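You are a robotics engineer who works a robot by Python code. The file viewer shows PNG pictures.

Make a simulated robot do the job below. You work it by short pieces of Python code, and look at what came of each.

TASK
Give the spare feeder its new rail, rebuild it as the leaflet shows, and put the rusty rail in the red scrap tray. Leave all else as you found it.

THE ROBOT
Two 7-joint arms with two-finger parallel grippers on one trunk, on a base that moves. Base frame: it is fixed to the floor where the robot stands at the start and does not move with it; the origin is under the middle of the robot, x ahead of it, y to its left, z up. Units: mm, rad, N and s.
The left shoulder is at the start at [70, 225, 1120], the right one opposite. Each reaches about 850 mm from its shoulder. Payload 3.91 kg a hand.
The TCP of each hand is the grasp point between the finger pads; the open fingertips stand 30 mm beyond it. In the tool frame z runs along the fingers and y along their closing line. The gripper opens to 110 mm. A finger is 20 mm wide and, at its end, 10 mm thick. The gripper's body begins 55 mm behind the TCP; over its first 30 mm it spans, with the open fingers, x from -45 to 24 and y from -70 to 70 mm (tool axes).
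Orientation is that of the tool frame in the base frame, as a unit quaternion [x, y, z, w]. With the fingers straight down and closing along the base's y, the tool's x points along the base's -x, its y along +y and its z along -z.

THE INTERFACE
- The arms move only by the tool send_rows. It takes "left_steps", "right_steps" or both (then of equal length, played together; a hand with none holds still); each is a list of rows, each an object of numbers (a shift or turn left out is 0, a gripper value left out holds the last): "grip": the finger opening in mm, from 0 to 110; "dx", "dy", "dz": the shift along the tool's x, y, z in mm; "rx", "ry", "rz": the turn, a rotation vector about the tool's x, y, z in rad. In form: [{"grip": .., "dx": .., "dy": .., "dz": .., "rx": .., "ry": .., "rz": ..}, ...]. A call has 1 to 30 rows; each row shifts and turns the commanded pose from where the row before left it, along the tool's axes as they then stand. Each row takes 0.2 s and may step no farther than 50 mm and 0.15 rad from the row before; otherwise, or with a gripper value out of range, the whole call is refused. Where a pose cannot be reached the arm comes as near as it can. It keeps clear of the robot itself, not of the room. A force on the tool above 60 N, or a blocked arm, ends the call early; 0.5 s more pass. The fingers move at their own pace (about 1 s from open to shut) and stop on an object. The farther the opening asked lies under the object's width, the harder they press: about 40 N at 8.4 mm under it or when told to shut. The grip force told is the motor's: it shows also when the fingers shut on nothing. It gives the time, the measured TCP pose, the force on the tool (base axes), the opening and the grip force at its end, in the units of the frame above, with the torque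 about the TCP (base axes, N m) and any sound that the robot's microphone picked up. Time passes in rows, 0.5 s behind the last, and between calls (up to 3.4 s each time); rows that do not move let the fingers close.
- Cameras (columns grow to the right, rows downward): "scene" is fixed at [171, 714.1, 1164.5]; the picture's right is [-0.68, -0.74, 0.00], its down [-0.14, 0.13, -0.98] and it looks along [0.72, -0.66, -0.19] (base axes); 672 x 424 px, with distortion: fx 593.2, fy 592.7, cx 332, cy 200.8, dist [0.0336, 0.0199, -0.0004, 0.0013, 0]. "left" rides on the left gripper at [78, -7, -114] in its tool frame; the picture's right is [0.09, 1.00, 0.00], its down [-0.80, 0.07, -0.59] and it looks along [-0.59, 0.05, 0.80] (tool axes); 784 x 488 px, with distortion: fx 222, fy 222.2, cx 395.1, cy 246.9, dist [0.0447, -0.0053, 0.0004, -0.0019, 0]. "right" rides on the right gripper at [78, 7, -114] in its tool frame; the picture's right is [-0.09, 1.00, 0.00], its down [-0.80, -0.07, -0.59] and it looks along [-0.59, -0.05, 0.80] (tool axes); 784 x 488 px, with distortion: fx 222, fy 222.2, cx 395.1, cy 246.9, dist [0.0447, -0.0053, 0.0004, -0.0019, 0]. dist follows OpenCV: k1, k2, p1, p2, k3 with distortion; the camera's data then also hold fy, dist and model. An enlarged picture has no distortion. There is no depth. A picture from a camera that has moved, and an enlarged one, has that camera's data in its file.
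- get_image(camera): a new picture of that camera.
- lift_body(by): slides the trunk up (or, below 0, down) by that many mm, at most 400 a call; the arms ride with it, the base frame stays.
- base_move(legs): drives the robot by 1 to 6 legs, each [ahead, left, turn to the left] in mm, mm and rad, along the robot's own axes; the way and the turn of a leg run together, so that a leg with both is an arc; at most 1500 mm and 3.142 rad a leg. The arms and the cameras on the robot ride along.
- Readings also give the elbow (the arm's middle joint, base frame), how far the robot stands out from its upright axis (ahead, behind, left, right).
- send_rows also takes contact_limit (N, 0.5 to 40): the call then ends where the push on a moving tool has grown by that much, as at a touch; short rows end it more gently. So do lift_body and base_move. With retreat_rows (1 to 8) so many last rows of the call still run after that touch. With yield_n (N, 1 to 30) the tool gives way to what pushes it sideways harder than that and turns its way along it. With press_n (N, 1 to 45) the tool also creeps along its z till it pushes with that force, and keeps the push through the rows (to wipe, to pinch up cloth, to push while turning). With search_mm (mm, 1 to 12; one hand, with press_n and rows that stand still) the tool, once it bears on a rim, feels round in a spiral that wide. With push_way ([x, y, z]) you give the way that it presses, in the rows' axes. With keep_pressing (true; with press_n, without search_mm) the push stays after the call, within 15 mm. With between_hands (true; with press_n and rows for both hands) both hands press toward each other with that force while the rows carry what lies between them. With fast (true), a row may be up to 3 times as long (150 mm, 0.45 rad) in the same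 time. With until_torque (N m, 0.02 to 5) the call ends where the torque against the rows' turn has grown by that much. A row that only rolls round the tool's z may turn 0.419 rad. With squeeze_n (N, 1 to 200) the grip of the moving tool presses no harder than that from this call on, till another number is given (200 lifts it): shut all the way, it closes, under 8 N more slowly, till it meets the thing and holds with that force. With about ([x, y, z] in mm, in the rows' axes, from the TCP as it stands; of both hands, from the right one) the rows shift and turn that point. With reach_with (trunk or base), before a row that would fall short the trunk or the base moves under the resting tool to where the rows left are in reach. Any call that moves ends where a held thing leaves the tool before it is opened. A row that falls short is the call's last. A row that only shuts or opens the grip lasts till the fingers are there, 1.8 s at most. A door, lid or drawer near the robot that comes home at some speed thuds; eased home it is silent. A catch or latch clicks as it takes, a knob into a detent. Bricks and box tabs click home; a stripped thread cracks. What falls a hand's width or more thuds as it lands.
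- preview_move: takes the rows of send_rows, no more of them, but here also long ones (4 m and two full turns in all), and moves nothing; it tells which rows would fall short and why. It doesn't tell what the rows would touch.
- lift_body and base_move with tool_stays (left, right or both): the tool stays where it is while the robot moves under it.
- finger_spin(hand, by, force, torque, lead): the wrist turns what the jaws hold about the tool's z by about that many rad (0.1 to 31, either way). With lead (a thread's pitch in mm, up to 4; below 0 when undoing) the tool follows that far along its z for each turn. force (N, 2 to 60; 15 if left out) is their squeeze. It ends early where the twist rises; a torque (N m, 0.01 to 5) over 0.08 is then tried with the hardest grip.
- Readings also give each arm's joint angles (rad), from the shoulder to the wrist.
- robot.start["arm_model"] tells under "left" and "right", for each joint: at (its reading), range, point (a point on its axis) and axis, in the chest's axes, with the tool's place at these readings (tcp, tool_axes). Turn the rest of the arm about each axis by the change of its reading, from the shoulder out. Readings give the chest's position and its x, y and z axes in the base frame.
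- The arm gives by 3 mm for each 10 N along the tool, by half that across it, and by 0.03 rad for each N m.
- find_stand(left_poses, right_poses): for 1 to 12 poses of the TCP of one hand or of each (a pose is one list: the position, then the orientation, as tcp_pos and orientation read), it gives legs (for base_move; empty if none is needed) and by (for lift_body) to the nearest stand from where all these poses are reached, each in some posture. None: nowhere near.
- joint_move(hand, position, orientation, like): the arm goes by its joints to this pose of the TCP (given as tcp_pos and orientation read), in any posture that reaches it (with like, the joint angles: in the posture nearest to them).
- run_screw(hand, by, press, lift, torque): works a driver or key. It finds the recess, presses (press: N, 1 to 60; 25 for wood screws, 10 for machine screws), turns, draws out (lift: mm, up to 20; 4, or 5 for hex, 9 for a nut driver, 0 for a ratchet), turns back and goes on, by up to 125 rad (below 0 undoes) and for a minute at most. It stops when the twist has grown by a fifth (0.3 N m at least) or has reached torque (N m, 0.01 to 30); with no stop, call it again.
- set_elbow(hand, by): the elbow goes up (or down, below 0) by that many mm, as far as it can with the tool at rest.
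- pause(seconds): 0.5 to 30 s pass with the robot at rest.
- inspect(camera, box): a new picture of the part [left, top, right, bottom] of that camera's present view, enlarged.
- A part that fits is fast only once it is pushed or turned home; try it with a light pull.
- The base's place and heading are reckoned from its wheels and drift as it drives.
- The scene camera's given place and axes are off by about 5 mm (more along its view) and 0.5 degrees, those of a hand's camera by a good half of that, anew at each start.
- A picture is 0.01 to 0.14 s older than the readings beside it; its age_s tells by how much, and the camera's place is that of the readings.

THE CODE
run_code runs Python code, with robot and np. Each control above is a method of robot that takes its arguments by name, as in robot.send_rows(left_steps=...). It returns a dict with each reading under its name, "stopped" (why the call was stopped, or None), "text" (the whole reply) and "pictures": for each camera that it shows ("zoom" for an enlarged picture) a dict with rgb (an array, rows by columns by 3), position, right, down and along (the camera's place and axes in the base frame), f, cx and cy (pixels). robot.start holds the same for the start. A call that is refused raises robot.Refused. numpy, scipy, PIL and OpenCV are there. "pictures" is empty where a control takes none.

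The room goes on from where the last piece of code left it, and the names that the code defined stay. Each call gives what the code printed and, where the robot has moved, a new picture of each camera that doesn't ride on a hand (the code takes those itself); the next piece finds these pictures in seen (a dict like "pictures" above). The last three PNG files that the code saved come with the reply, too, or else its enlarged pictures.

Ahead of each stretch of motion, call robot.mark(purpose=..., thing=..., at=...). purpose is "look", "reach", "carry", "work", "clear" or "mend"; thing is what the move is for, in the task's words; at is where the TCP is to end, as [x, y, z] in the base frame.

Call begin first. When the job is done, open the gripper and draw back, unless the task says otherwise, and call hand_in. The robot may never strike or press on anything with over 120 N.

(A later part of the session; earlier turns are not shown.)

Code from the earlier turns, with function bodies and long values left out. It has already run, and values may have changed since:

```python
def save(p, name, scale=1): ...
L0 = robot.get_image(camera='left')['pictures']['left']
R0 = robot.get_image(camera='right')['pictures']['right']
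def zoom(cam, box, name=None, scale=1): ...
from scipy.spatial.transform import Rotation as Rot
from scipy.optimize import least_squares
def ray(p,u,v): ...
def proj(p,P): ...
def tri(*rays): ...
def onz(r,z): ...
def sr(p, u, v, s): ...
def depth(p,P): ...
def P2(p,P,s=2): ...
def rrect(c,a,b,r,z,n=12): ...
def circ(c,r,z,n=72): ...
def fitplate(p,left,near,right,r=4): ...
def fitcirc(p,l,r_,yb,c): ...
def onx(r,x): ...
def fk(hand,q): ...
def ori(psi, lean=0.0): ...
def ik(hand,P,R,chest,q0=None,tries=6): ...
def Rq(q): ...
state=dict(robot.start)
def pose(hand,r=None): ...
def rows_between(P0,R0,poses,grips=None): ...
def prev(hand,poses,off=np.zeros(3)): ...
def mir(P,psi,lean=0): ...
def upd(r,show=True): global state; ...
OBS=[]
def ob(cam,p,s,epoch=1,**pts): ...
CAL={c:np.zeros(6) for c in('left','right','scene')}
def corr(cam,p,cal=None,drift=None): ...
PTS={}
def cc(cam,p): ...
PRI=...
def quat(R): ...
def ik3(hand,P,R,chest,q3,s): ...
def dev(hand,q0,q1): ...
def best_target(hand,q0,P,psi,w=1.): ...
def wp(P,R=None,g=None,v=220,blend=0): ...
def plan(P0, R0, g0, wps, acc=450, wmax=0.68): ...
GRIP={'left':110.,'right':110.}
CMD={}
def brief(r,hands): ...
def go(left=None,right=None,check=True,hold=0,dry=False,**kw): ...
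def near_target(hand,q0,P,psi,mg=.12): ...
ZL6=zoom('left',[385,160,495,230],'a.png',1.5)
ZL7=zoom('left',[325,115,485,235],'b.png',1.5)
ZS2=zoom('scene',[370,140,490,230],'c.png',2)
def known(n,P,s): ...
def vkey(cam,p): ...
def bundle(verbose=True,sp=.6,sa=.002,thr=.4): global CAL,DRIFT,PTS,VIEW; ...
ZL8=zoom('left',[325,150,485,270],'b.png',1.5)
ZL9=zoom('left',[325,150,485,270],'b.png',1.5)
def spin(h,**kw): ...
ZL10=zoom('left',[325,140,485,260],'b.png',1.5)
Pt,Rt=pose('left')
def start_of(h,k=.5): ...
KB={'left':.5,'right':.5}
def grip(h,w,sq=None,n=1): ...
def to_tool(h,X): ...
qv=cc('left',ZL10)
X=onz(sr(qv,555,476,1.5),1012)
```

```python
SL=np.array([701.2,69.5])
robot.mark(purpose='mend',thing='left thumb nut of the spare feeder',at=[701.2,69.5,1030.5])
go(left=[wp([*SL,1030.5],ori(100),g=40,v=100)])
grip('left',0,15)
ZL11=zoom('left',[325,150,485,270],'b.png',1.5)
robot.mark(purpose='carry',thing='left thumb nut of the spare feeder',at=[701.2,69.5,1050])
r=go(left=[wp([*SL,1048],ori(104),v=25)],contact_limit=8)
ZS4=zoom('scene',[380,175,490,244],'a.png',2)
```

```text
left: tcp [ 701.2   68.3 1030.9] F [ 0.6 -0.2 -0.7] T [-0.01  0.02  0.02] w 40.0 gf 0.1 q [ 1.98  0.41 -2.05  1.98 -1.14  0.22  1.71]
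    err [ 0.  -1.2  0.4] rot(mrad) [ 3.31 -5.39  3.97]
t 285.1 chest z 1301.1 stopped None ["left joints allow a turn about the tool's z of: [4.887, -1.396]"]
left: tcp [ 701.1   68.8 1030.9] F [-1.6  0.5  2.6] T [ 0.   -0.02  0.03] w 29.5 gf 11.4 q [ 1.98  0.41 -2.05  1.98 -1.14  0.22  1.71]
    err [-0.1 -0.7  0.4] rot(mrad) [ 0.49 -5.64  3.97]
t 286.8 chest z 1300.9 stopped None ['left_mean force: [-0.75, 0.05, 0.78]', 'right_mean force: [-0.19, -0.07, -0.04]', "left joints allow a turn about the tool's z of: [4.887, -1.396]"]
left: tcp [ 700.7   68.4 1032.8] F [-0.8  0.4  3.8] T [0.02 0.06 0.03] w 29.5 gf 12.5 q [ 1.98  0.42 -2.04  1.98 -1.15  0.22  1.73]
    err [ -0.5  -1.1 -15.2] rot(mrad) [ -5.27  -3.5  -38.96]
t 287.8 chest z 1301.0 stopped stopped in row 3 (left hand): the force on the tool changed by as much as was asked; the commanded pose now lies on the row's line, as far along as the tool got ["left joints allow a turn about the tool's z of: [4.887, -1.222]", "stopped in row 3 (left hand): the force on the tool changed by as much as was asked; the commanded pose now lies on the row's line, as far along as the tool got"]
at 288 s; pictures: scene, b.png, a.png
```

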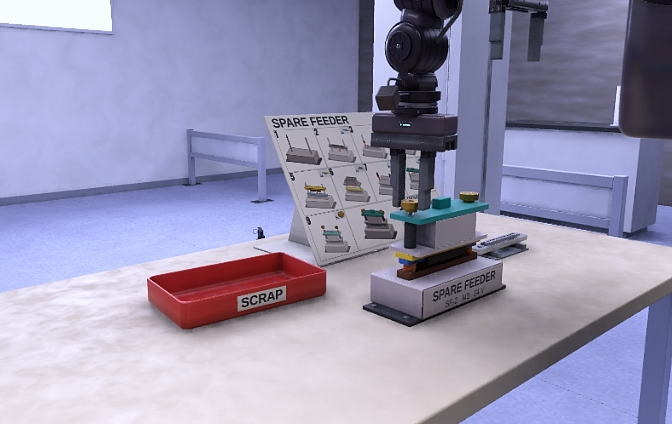

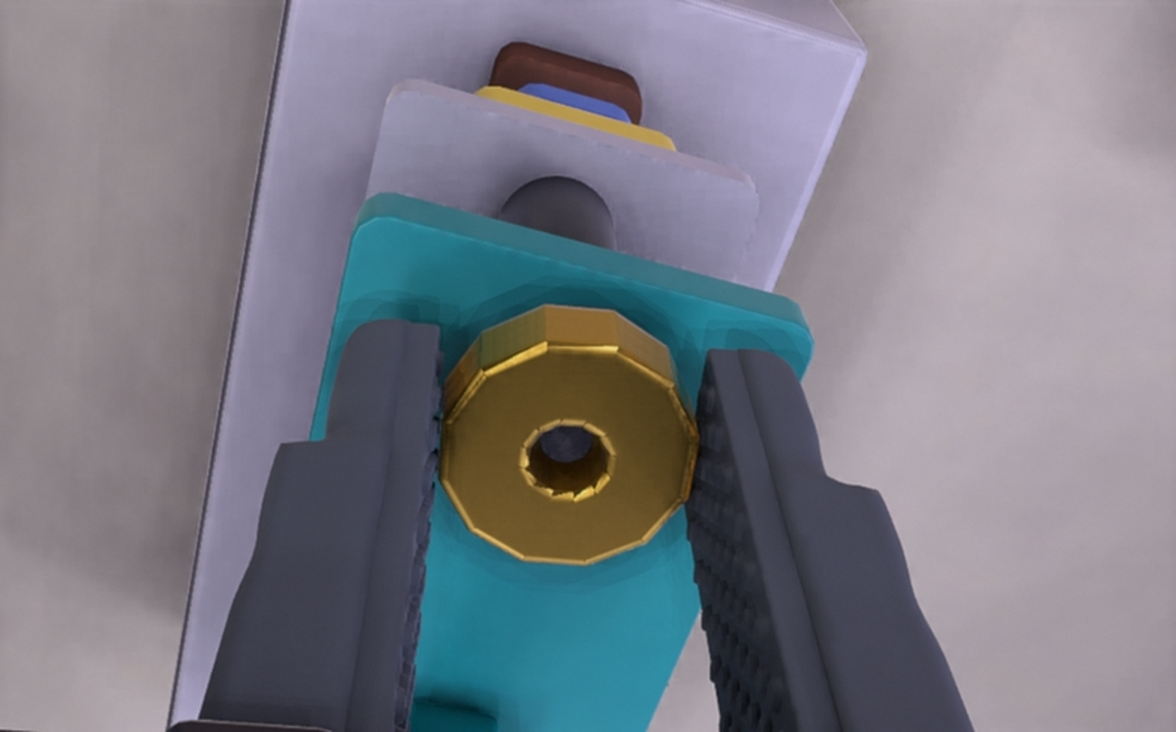

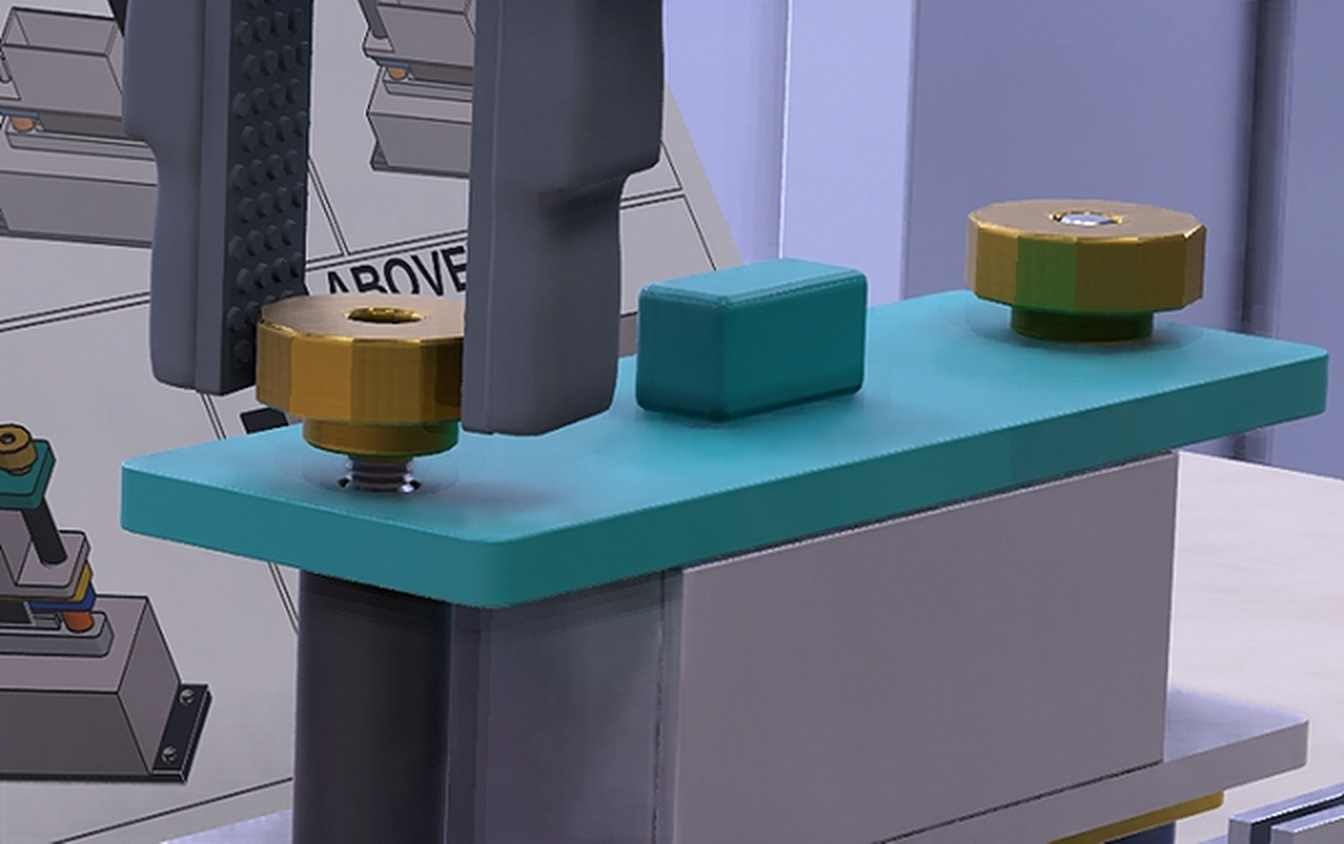

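```python
CMD.pop('left',None)
robot.mark(purpose='work',thing='left thumb nut of the spare feeder',at=[701,69,1036])
grip('left',0,35)
r=upd(robot.send_rows(left_steps=[dict(rz=-0.14,dz=-0.45)]*8,until_torque=0.5),False); brief(r,['left'])
ZS4=zoom('scene',[380,175,490,244],'a.png',2)
ZL11=zoom('left',[325,150,485,270],'b.png',1.5)
```

```text
left: tcp [ 700.9   68.4 1032.8] F [-1.5  0.4  4.9] T [0.03 0.01 0.01] w 29.1 gf 30.1 q [ 1.98  0.41 -2.04  1.98 -1.15  0.22  1.74]
t 288.4 chest z 1300.9 stopped None ['left_mean force: [-1.41, 0.31, 3.41]', 'right_mean force: [-0.01, 0.12, -0.11]', "left joints allow a turn about the tool's z of: [4.887, -1.222]"]
left: tcp [ 701.9   68.9 1034.5] F [-0.3  0.1 -0.5] T [ 0.02  0.01 -0.01] w 29.1 gf 30.1 q [ 1.89  0.46 -1.92  1.97 -1.26  0.18  2.82]
t 290.5 chest z 1300.9 stopped None ["left joints allow a turn about the tool's z of: [6.109, -0.175]"]
at 290 s; pictures: scene, a.png, b.png
```

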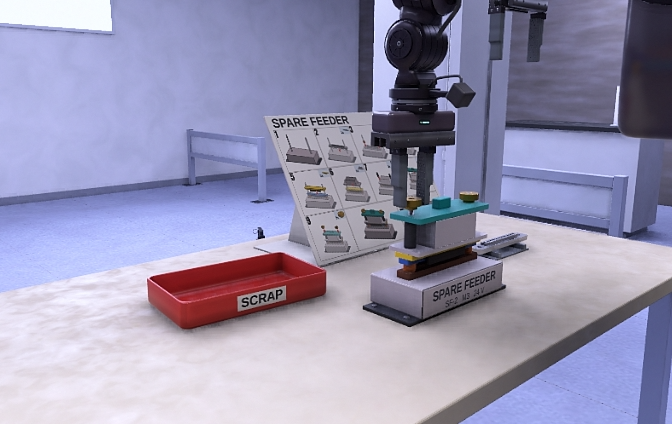

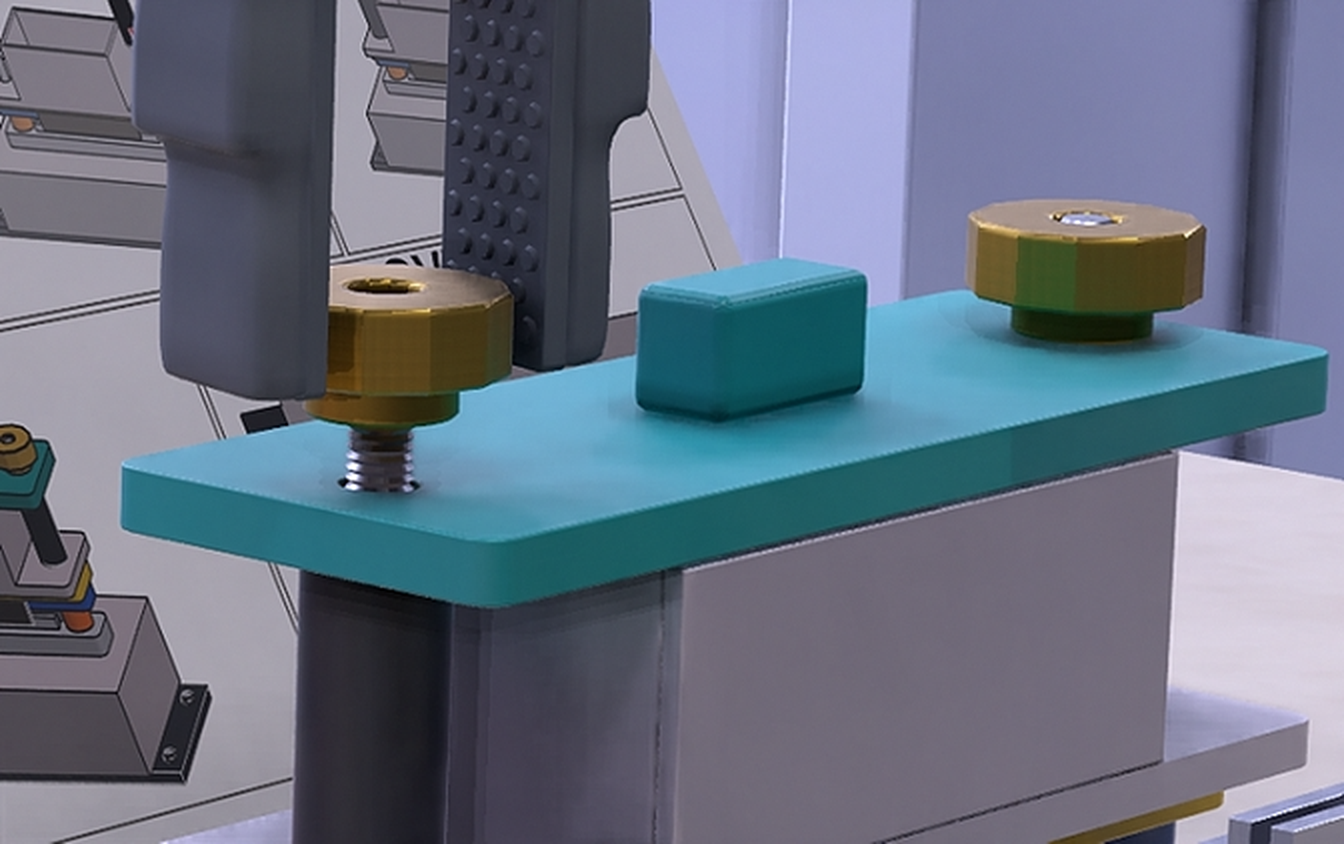

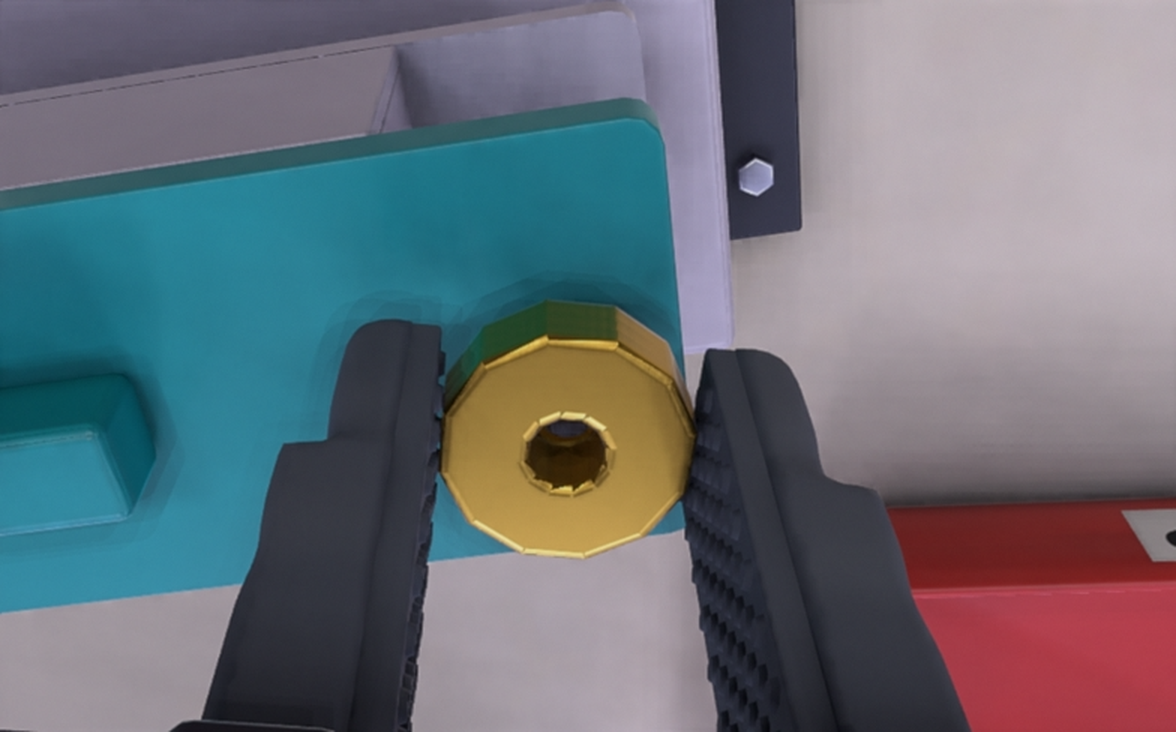

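```python
robot.mark(purpose='carry',thing='left thumb nut of the spare feeder',at=[700,195,885])
Pt,Rt=pose('left'); psi=np.degrees(np.arctan2(Rt[1,0],Rt[0,0])); print(psi)
r=go(left=[wp([701.5,69.2,1062],ori(psi),v=50,blend=10),wp([700,195,1055],ori(115),blend=60),wp([700,195,893],ori(90))])
ZL12=zoom('left',[325,150,485,270],'b.png',1.5)
r=go(left=[wp([700,195,878],ori(90),v=10)],contact_limit=3)
ZS5=zoom('scene',[280,280,390,349],'a.png',2)
```

```text
166.1052336826466
left: tcp [698.5 195.5 892.3] F [ 0.2  0.2 -1. ] T [-0.03 -0.02  0.01] w 29.1 gf 30.4 q [ 1.68  0.75 -2.18  1.93 -1.03 -0.12  1.13]
    err [-1.5  0.5 -0.7] rot(mrad) [ 2.83 -5.66  5.66]
t 294.6 chest z 1292.8 stopped None ["left joints allow a turn about the tool's z of: [4.189, -1.92]"]
left: tcp [699.3 195.3 884.7] F [-0.2 -0.3 -0.7] T [ 0.   -0.03  0.02] w 29.1 gf 30.7 q [ 1.66  0.75 -2.19  1.91 -1.02 -0.13  1.12]
    err [-0.7  0.3  6.7] rot(mrad) [ 2.83 -2.83  5.66]
t 296.5 chest z 1292.8 stopped stopped in row 7 (left hand): the force on the tool changed by as much as was asked; the commanded pose now lies on the row's line, as far along as the tool got ["left joints allow a turn about the tool's z of: [4.189, -1.92]", "stopped in row 7 (left hand): the force on the tool changed by as much as was asked; the commanded pose now lies on the row's line, as far along as the tool got"]
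at 296 s; pictures: scene, b.png, a.png
```

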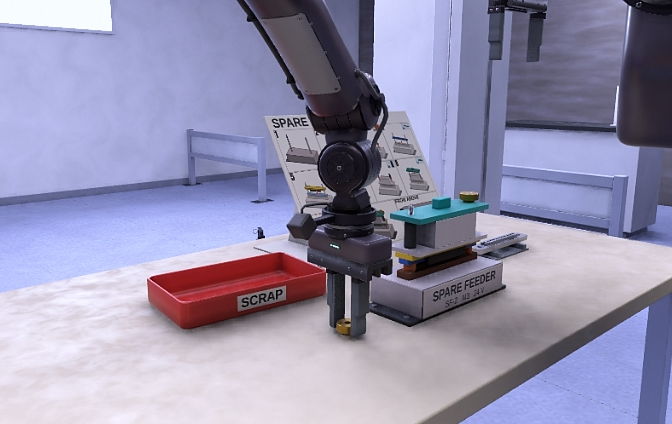

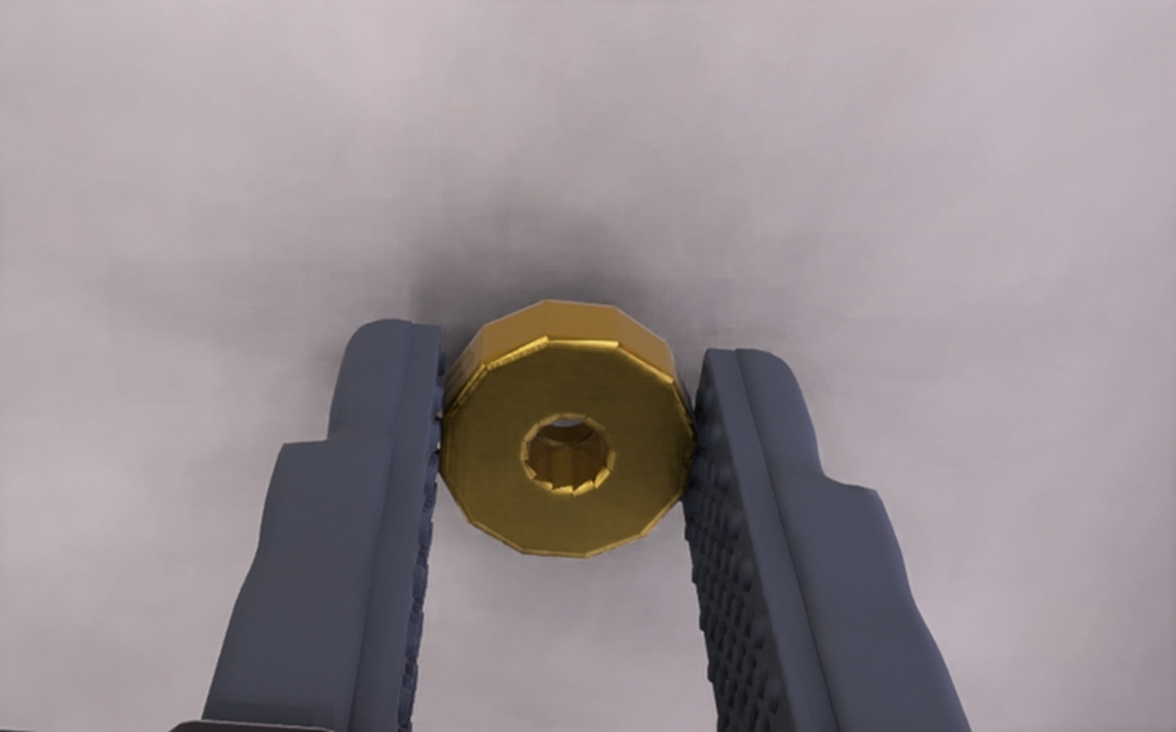

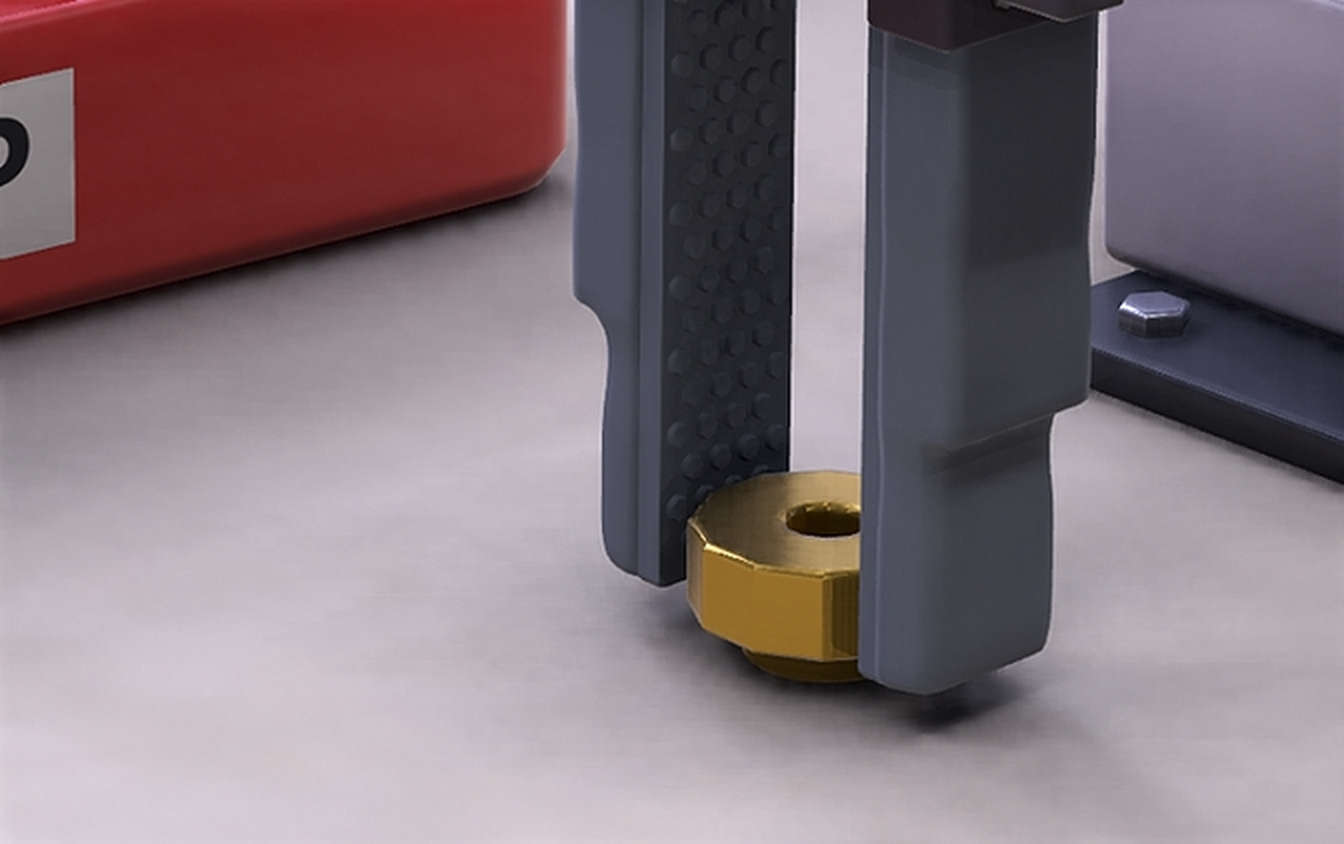

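```python
ZT=850.6
CMD.pop('left',None); PARK={'nutL':dict(tcp=pose('left')[0])}
robot.mark(purpose='clear',thing='left thumb nut of the spare feeder',at=[700,205,1070])
grip('left',42)
robot.mark(purpose='reach',thing='right thumb nut of the spare feeder',at=[700.5,-70.7,1025.5])
r=go(left=[wp([699.5,195.3,920],ori(90),v=100,blend=10),wp([700,205,1070],ori(90),g=32)],right=[wp([670,-260,1150],ori(-120),g=52)])
q0=np.array(state['right_joint angles']); chest=np.array(state['chest position'])
for P in ([660,-120,1110],[640,-135,1110],[620,-150,1110],[640,-200,1100],[640,-200,1060]):
    qq,e=near_target('right',q0,P,-95)
    try:
        r=upd(robot.joint_move(hand='right',position=P,orientation=quat(ori(-95)),like=[float(x) for x in qq]),False); CMD['right']=(np.array(P,float),ori(-95)); brief(r,['right']); break
    except robot.Refused as ex: print(P,ex)
R2=robot.get_image(camera='right')['pictures']['right']; save(R2,'r.png',1.5)
```

```text
left: tcp [699.5 194.5 885.3] F [-0.5 -0.4 -0.5] T [-0.01  0.    0.03] w 42.1 gf 0.1 q [ 1.66  0.74 -2.18  1.9  -1.02 -0.12  1.12]
t 297.2 chest z 1292.8 stopped None ['left_mean force: [-0.05, -0.16, -0.42]', 'right_mean force: [0.28, 0.16, -0.23]', "left joints allow a turn about the tool's z of: [4.189, -1.92]"]
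left: tcp [ 701.   205.2 1069.3] F [-0.5  0.7  0.1] T [-0.02  0.02  0.02] w 32.5 gf 0.0 q [ 2.16  0.86 -2.13  2.12 -1.29  0.27  1.19]
    err [ 1.   0.2 -0.7] rot(mrad) [-2.83  0.   -5.66]
right: tcp [ 668.9 -260.6 1150.3] F [ 0.4 -0.1  0.1] T [-0.01 -0.02  0.02] w 51.7 gf 0.2 q [-0.32  2.32  0.52  2.24 -1.15  0.59  1.64]
    err [-1.1 -0.6  0.3] rot(mrad) [1.73 1.   2.76]
t 300.6 chest z 1295.2 stopped None ["left joints allow a turn about the tool's z of: [4.189, -1.745]", "right joints allow a turn about the tool's z of: [1.396, -4.712]"]
[660, -120, 1110] it found no way there; nothing moved
[640, -135, 1110] it found no way there; nothing moved
right: tcp [ 620.6 -150.6 1110.1] F [ 0.8 -0.3  0. ] T [0.02 0.   0.02] w 51.7 gf 0.1 q [ 2.21  0.8  -1.9   2.39 -1.34  0.41  1.64]
    err [ 0.6 -0.6  0.1] rot(mrad) [1.6  4.18 0.98]
t 306.1 chest z 1291.5 stopped None []
at 306 s; pictures: scene, r.png
```

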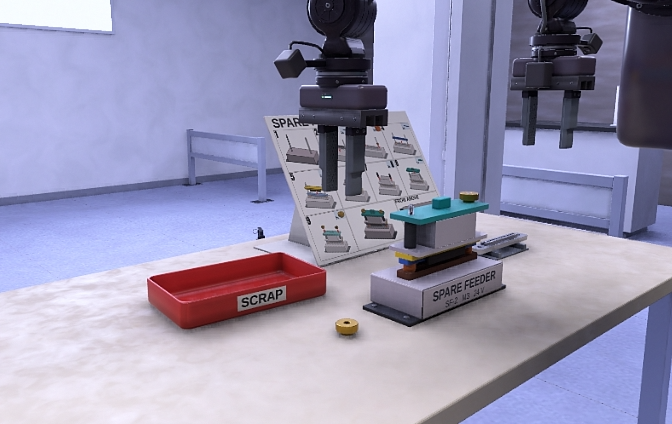

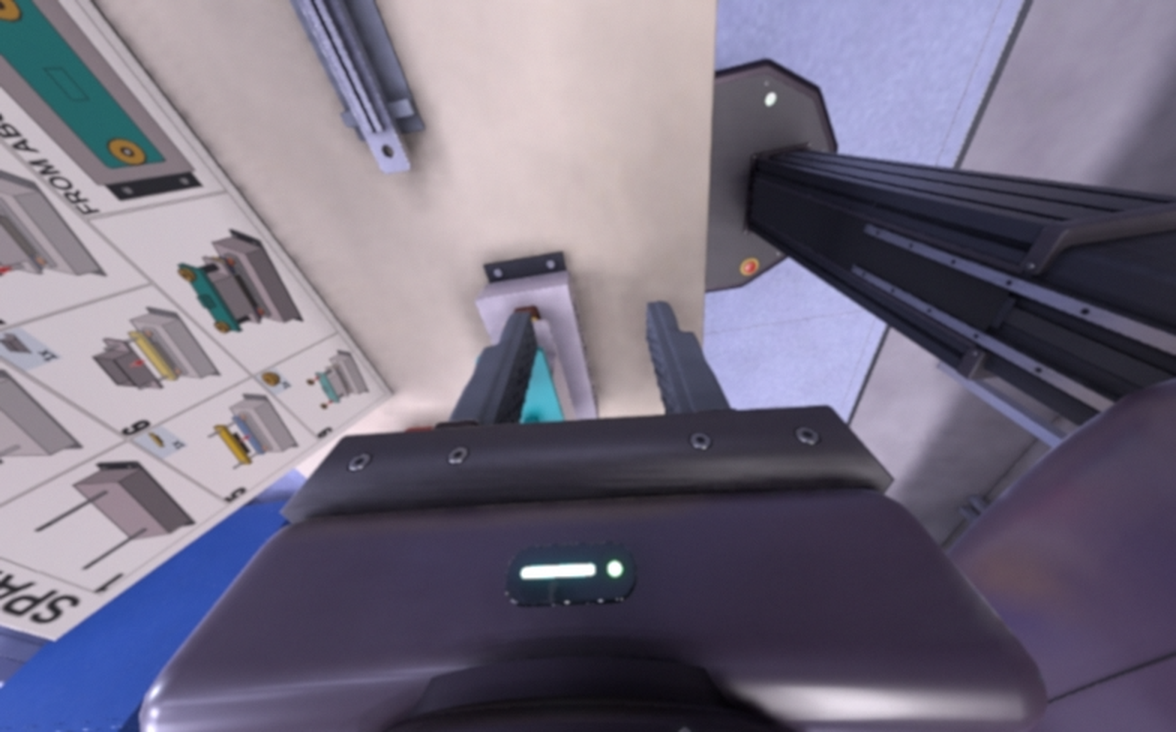

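```python
def zoomh(cam,box,name=None,scale=1.5):
    z=zoom(cam,box,name,scale); z['tcp']=pose(cam); return z
ZR6=zoomh('right',[215,80,395,205],'a.png')
go(right=[wp([700.7,-70.7,1068],ori(-78))])
ZR7=zoomh('right',[305,110,475,240],'b.png')
ZS6=zoom('scene',[400,145,520,230],'c.png',2)
```

```text
right: tcp [ 700.1  -71.3 1067.8] F [-0.4 -0.5 -0.6] T [ 0.   -0.01 -0.02] w 51.7 gf 0.1 q [ 2.09  0.42 -2.02  2.   -1.18  0.34  1.33]
    err [-0.6 -0.6 -0.2] rot(mrad) [2.52 3.11 1.57]
t 308.1 chest z 1293.6 stopped None ["right joints allow a turn about the tool's z of: [1.745, -4.538]"]
at 308 s; pictures: scene, a.png, b.png, c.png
```

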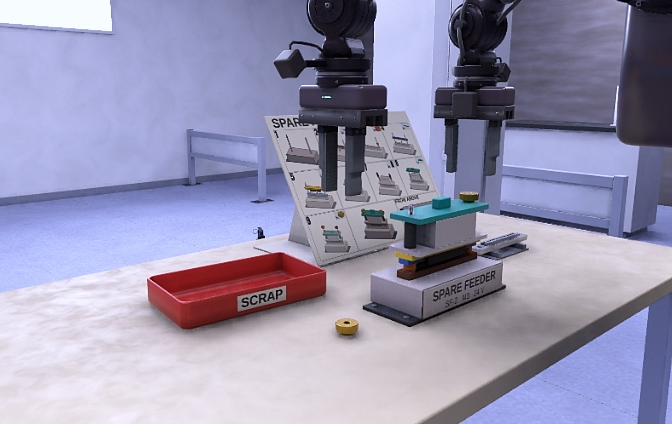

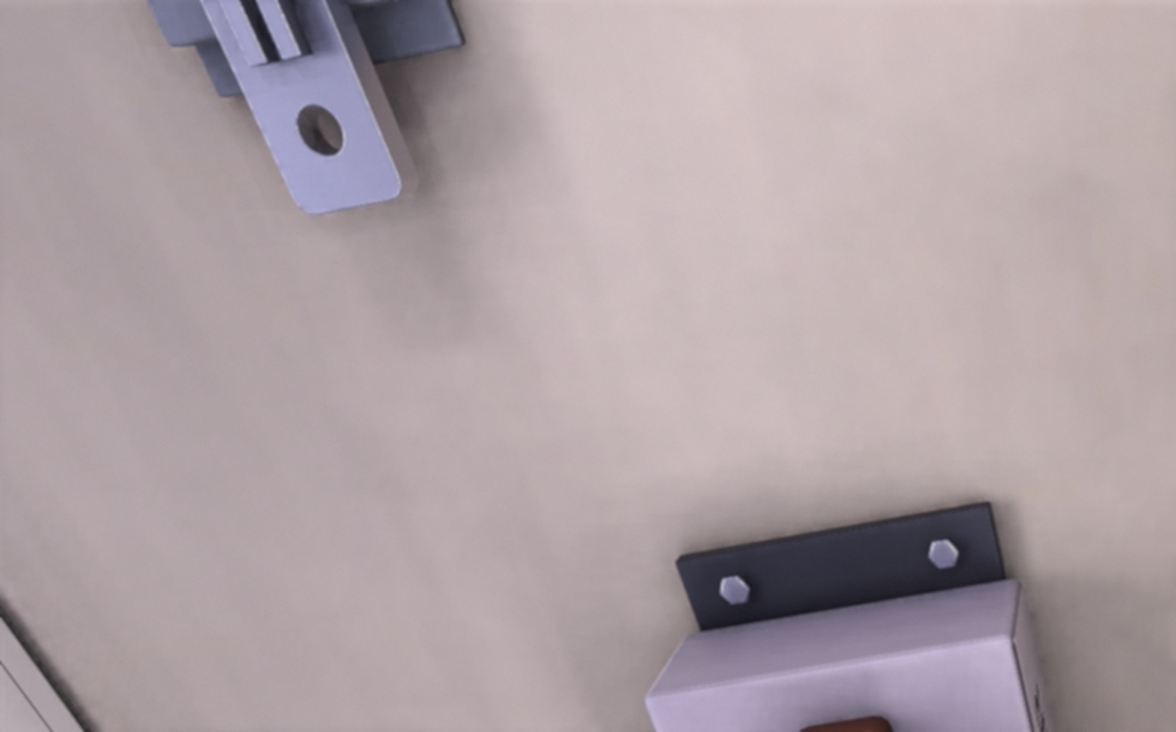

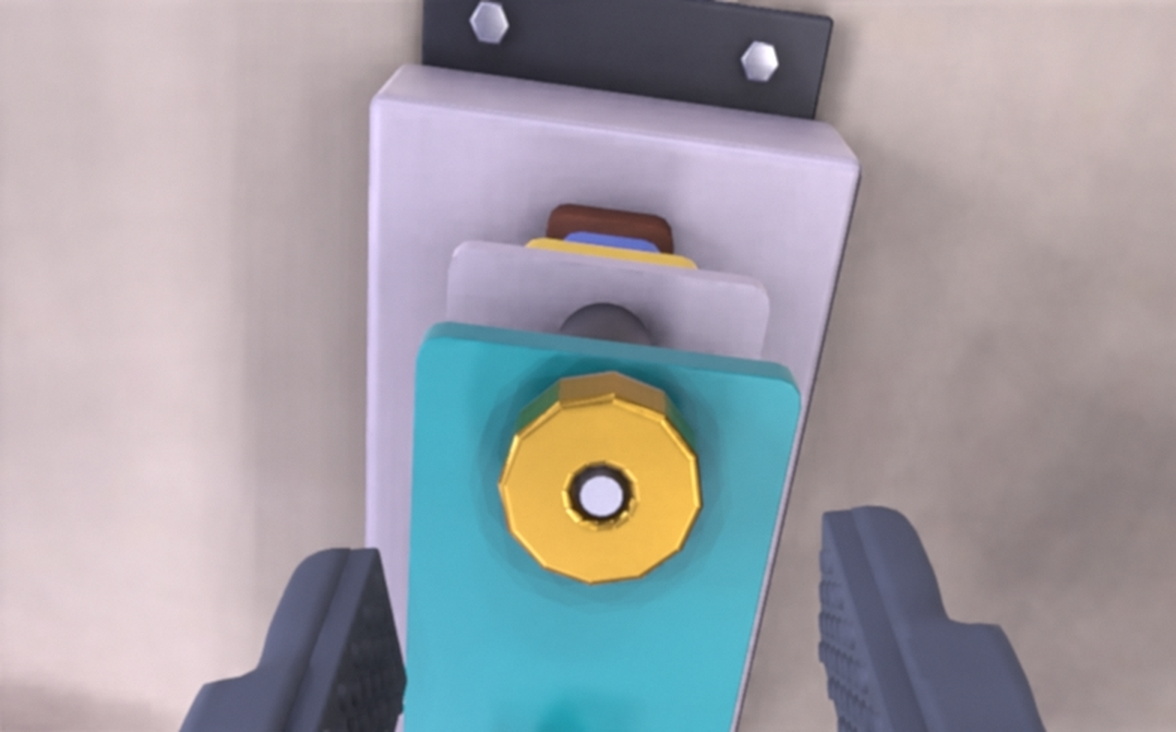

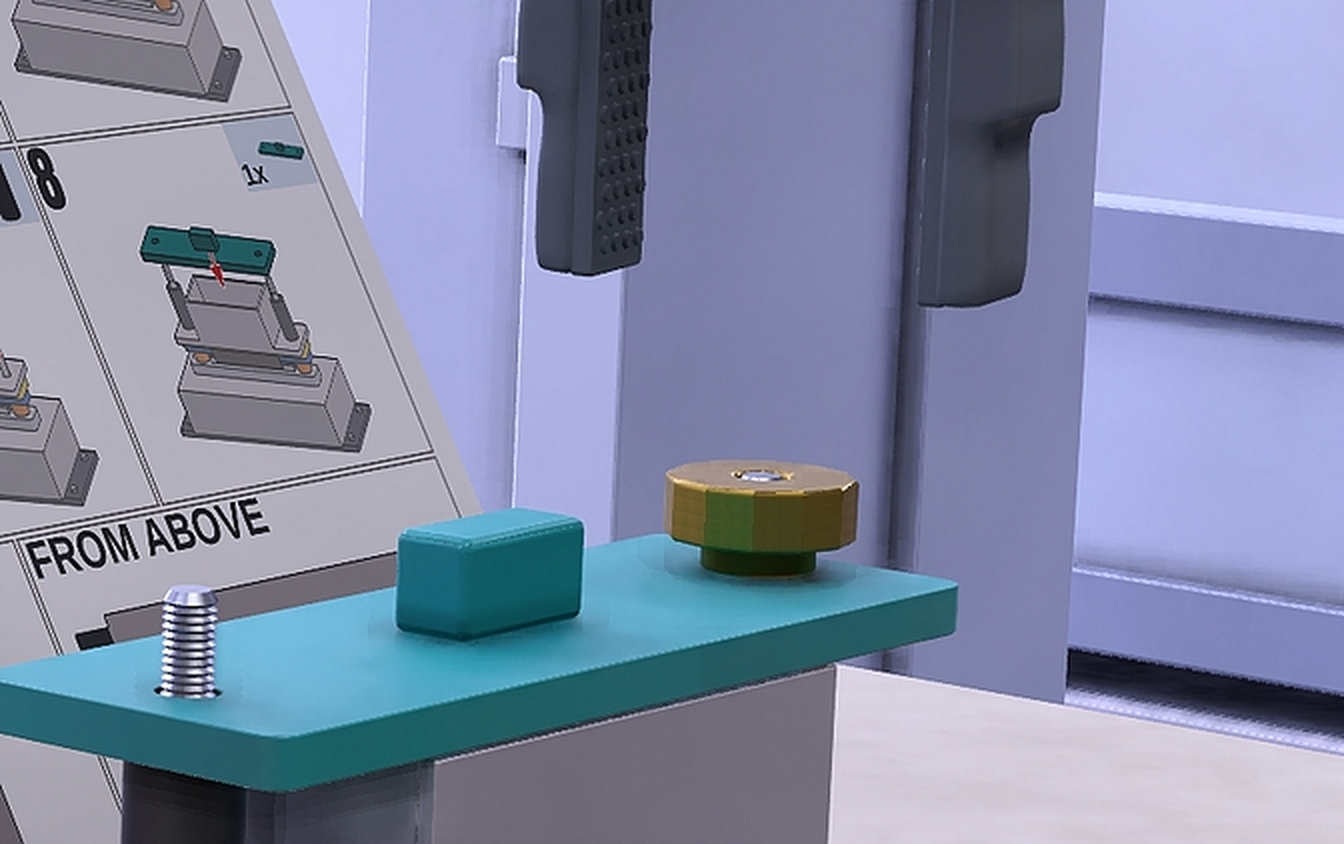

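```python
def Mof(p):
    M=np.stack([p['right'],p['down'],p['along']],1); U,_,Vt=np.linalg.svd(M); return U@Vt
ZLx=zoomh('left',[325,150,485,270])
np.set_printoptions(precision=4)
for p,(P,R) in ((ZR6,ZR6['tcp']),(ZR7,ZR7['tcp']),(R0,pose('right',robot.start)) if isinstance(R0,dict) else (ZR7,ZR7['tcp']),(ZLx,ZLx['tcp']),(L0,pose('left',robot.start))):
    print(R.T@(p['position']-P),(R.T@Mof(p)).T.ravel())
np.set_printoptions(precision=2)
```

```text
[  76.9929    7.9657 -112.8616] [-0.0864  0.9963  0.0022 -0.8008 -0.0681 -0.595  -0.5926 -0.0532  0.8037]
[  78.2845    7.0043 -113.4267] [-0.0874  0.9962 -0.0004 -0.8025 -0.0706 -0.5924 -0.5902 -0.0514  0.8056]
[  78.2175    8.769  -112.6825] [-0.0882  0.9961  0.0023 -0.8002 -0.0695 -0.5957 -0.5932 -0.0543  0.8032]
[  79.3335   -7.7499 -114.6249] [ 0.0891  0.996   0.0007 -0.7992  0.0719 -0.5968 -0.5944  0.0526  0.8024]
[  78.3856   -7.2568 -116.4   ] [ 0.0879  0.9961  0.0002 -0.8015  0.0708 -0.5938 -0.5915  0.0521  0.8046]
at 308 s; pictures: 153_zoom.png
```

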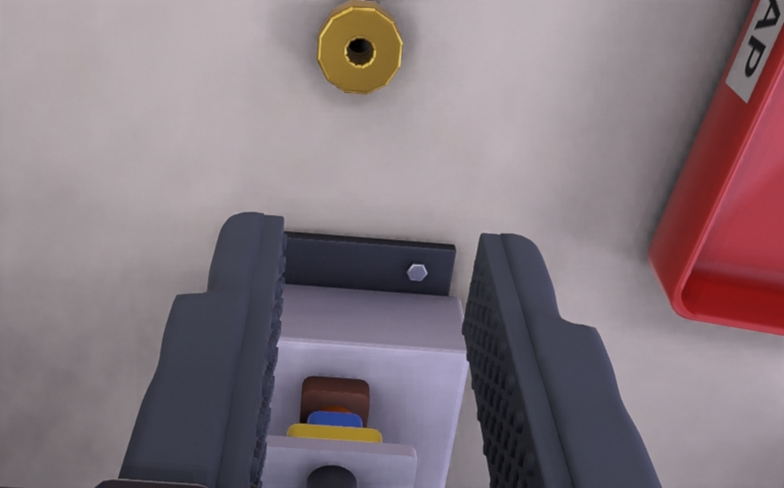

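```python
def mk(s):
    M=np.array([[s*0.0878,0.9961,0],[-0.8012,s*0.0706,-0.5942],[-0.592,s*0.0522,0.8043]]).T; U,_,Vt=np.linalg.svd(M); return np.array([78,-7.*s,-114]),U@Vt
MOUNT={'left':mk(1),'right':mk(-1)}
def campose(cam,p):
    t,Mt=MOUNT[cam]; R=Mof(p)@Mt.T; return np.array(p['position'])-R@t,R
def toolpic(cam,p):   # the picture's camera in the tool frame, corrected
    q=dict(p); t,Mt=MOUNT[cam]; q['position']=t; q['right'],q['down'],q['along']=Mt.T; return corr(cam,q)
for nm,cam,p in (('ZL6','left',ZL6),('ZL7','left',ZL7),('ZL8','left',ZL8),('ZL9','left',ZL9),('ZL10','left',ZL10),('ZL12','left',ZL12),('ZLx','left',ZLx),('ZR6','right',ZR6),('ZR7','right',ZR7)):
    P,R=campose(cam,p); print(nm,P,np.degrees(np.arctan2(R[1,0],R[0,0])).round(2),R[:2,2]*1000)
OBS=[o for o in OBS if o[2] not in('f1a','f1b')]; PRI=PRI[:5]; FIXED=set()
TOB=[]  # fingertip marks: cam, dir in camera frame, side, opening
def tob(cam,p,s,w,a,b):
    for sg,(u,v) in ((-1,a),(1,b)): TOB.append((cam,Mof(p).T@sr(p,u,v,s)[1],sg,w))
tob('left',ZL7,1.5,51.8,(337,531),(806,571)); tob('left',ZL8,1.5,40,(392,322),(754,354)); tob('left',ZL10,1.5,44.6,(370,380),(776,416))
tob('right',ZR7,1.5,51.7,(378,549),(824,512))
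ob('right',ZR6,1.5,hN=(321,130),bRB=(734,590),bRF=(943,554),boxRF=(1015,637))
ob('right',ZR7,1.5,sR=(601,495),bRB=(490,23),bRF=(760,62),boxRF=(857,166))
ob('left',ZLx,1,bLB=(417.5,272))
ob('scene',ZS2,2,f1b=(326,341),f1a=(606,382)); ob('scene',ZS6,2,f2a=(590,275),f2b=(919,304))
SINGLE={}
for (p,cam,items) in ((ZL7,'left',(('f1a',[9.5,-26.8,30]),('f1b',[9.5,26.8,30]))),(ZR7,'right',(('f2a',[-9.5,-26.8,30]),('f2b',[-9.5,26.8,30])))):
    P,R=campose(cam,p)
    for n,l in items: SINGLE[n]=P+R@l; known(n,P+R@l,[.8,.8,.6])
PRI+=[lambda p:(p['bRF'][2]-p['bRB'][2])/.1,lambda p:(p['bRF'][2]-p['bLF'][2])/.2,lambda p:(np.linalg.norm(p['sL']-p['sR'])-140)/.1]
def bundle(verbose=True,sp=.5,sa=.002,thr=.4):
    global CAL,PTS,DRIFT,VIEW,FX
    names=sorted({o[2] for o in OBS if sum(1 for k in OBS if k[2]==o[2])>1 or o[2] in SINGLE})
    X0=[SINGLE[n] if n in SINGLE else PTS[n] if n in PTS else tri(*[ray(o[1],o[3],o[4]) for o in OBS if o[2]==n])[0] for n in names]
    keys=sorted({vkey(o[0],o[1]) for o in OBS if o[0]!='scene'}); nk=len(keys); ki={k:i for i,k in enumerate(keys)}
    pre=[]
    for cam,p,n,u,v,ep in OBS:
        if n not in names: continue
        M=Mof(p); pre.append((('left','right','scene').index(cam),ki.get(vkey(cam,p),nk),names.index(n),float(ep==0 or cam=='scene'),np.array(p['position']),M,M.T@ray(p,u,v)[1],cam,n,ep))
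    ci,vi,ni,de=[np.array([a[j] for a in pre]) for j in range(4)]; O,M,D=[np.array([a[j] for a in pre]) for j in (4,5,6)]
    piv=np.array([MOUNT[c][1].T@(-MOUNT[c][0]) for c in('left','right')]+[np.zeros(3)])[ci]
    def errs(x):
        cal=x[:18].reshape(3,6); dr=x[18:21]; V=np.vstack([x[24:24+6*nk].reshape(nk,6),np.zeros(6)]); X=x[24+6*nk:].reshape(-1,3)
        c=cal[ci]+V[vi]; o=O+np.einsum('nij,nj->ni',M,c[:,:3]-np.cross(V[vi][:,3:],piv)); d=np.einsum('nij,nj->ni',M,Rot.from_rotvec(c[:,3:]).apply(D))
        Z=Rot.from_rotvec(np.outer(de,[0,0,dr[2]])); o0=np.array([700,0,0.]); o=Z.apply(o-o0)+o0+np.outer(de,[dr[0],dr[1],0]); d=Z.apply(d)
        return np.cross(X[ni]-o,d),np.linalg.norm(X[ni]-o,axis=1),cal,dr,V,X
    def res(x):
        e,dist,cal,dr,V,X=errs(x); pts=dict(zip(names,X)); fx=x[21:24]
        out=[(e/(0.1+dist*0.0003)[:,None]).ravel(),(cal[:2]/([2]*3+[.004]*3)).ravel(),cal[2]/([4]*3+[.006]*3),dr/[10,10,.02],(V[:-1]/([sp]*3+[sa]*3)).ravel(),fx/[.7,.7,.4]]
        for cam,d,sg,w in TOB:
            c=cal[0 if cam=='left' else 1]; t,Mt=MOUNT[cam]
            out.append(np.cross(np.array([9.5+fx[0],sg*(w/2+.8+fx[1]),30+fx[2]])-t-Mt@c[:3],Mt@Rot.from_rotvec(c[3:]).apply(d))/.15)
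        out+=[np.atleast_1d(f(pts)) for f in PRI]
        return np.concatenate(out)
    s=least_squares(res,np.r_[np.zeros(24+6*nk),np.ravel(X0)],x_scale=np.r_[([1]*3+[.002]*3)*3,1,1,.002,1,1,1,([1]*3+[.002]*3)*nk,np.ones(3*len(names))])
    e,dist,cal,DRIFT,V,X=errs(s.x); CAL=dict(zip(('left','right','scene'),cal)); PTS=dict(zip(names,X)); VIEW=dict(zip(keys,V)); FX=s.x[21:24]
    print('cost',s.cost,[(a[7],a[8],a[9],round(float(np.linalg.norm(ee)),2)) for a,ee in zip(pre,e) if np.linalg.norm(ee)>thr])
    if verbose:
        for c in CAL: print(c,CAL[c][:3],CAL[c][3:]*1000)
        for k in keys: print(k[0],np.array(k[1:]),VIEW[k][:3],VIEW[k][3:]*1000)
        print('drift',DRIFT[:2],DRIFT[2]*1000,'fx',FX)
    print({n:list(np.round(PTS[n],1).tolist()) for n in names})
bundle()
X=onz(sr(cc('right',ZR7),601,495,1.5),PTS['sR'][2]); print(X)
```

```text
ZL6 [ 619.67  151.26 1111.78] 94.98 [1.09 0.49]
ZL7 [ 698.59   70.98 1076.9 ] 90.43 [-3.45 -1.58]
ZL8 [ 701.78   70.33 1027.31] 78.59 [-2.19 -1.14]
ZL9 [ 700.84   69.11 1029.76] 80.03 [-12.74   2.99]
ZL10 [ 700.67   71.06 1042.22] 160.12 [ -5.78 -12.27]
ZL12 [697.59 195.85 893.29] 90.33 [4.77 4.47]
ZLx [ 699.91  206.59 1070.97] 89.75 [-0.41 -6.02]
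ZR6 [ 619.87 -149.43 1109.04] -94.86 [-1.87  2.17]
ZR7 [ 700.11  -71.84 1067.05] -77.89 [-3.24  0.22]
cost 55.92550866870685 [('scene', 'boxLF', 1, 0.56), ('right', 'boxRF', 1, 0.56)]
left [-4.3  -0.5  -0.37] [ 2.38 -0.42 -2.45]
right [ 0.44 -0.67  3.03] [0.66 3.42 1.7 ]
scene [ 2.38 -4.84  0.41] [ 0.8   4.99 -0.09]
left [ 319.   189.2 1245.7] [0.13 0.08 0.19] [0.04 2.38 0.66]
left [ 605.8  228.3 1225.8] [-0.74  0.42  0.31] [-2.16 -3.61 -0.17]
left [ 611.6  188.2 1414.7] [-0.07 -0.52 -0.36] [ 2.43 -2.01 -0.73]
left [ 625.6   92.4 1156.4] [-0.22 -0.53  0.03] [-1.06 -0.31  0.28]
left [ 691.4  149.1 1190.8] [ 1.18 -0.49  0.06] [0.27 2.32 1.83]
left [ 693.3  285.3 1184.5] [ 0.41 -0.32 -0.07] [1.22 1.53 0.16]
left [ 708.9  146.8 1143.9] [ 0.22 -0.01 -0.01] [0.01 0.07 0.04]
left [ 710.6  148.3 1141.2] [-0.08  0.7   0.07] [-0.21 -0.03  0.03]
right [ 371.9 -233.9 1188.1] [-0.12  0.01 -0.25] [1.63 1.99 0.76]
right [ 606.5 -226.8 1222.9] [-0.51  0.31 -0.08] [-0.45 -0.45  0.23]
right [ 662.4 -237.6 1359.1] [-0.14 -0.26  0.21] [ 0.15 -0.72 -1.06]
right [ 710.  -149.6 1181. ] [ 0.18  0.88 -0.02] [-1.38 -0.25 -0.04]
drift [ 0.71 -0.88] -1.077609419632799 fx [-0.13  0.28 -0.18]
{'bLB': [730.8, 108.9, 859.8], 'bLF': [670.9, 109.0, 859.8], 'bRB': [730.0, -111.4, 859.9], 'bRF': [670.4, -111.2, 859.9], 'boxLF': [651.9, 98.0, 899.1], 'boxRF': [651.7, -99.9, 898.9], 'f1a': [671.6, 80.6, 1046.0], 'f1b': [725.1, 80.8, 1046.1], 'f2a': [724.4, -57.0, 1037.7], 'f2b': [671.6, -68.5, 1037.7], 'hF': [779.5, -371.0, 874.4], 'hN': [779.8, -230.9, 874.4], 'plLF': [655.8, 119.1, 856.4], 'sL': [700.7, 68.9, 1007.2], 'sR': [700.5, -71.1, 1007.2]}
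[ 700.8   -72.16 1007.15]
at 308 s; pictures: none, as the robot has not moved
```

```python
def tl(cam,p,u,v,z,s=1.5): return onz(sr(toolpic(cam,p),u,v,s),z)
print('stud in tool',tl('right',ZR7,601,495,60.6), 'left:',tl('left',ZL8,560,456,19),tl('left',ZL11,568,453,19))
SR=np.array([700.9,-71.2])
r=go(right=[wp([*SR,1025.5],ori(-75),g=40,v=100)])
ZR8=zoomh('right',[305,150,465,270],'b.png')
```

```text
stud in tool [ 0.2  -0.83 60.6 ] left: [-0.03 -0.85 19.  ] [ 0.44  0.   19.  ]
right: tcp [ 701.5  -71.4 1025.7] F [-0.6 -0.7  0.9] T [-0.02  0.01 -0.03] w 40.4 gf 0.1 q [ 2.01  0.39 -2.07  1.98 -1.13  0.24  1.28]
    err [ 0.6 -0.2  0.2] rot(mrad) [-5.61 -0.74 -3.61]
t 309.3 chest z 1293.6 stopped None ["right joints allow a turn about the tool's z of: [1.745, -4.538]"]
at 309 s; pictures: scene, b.png
```

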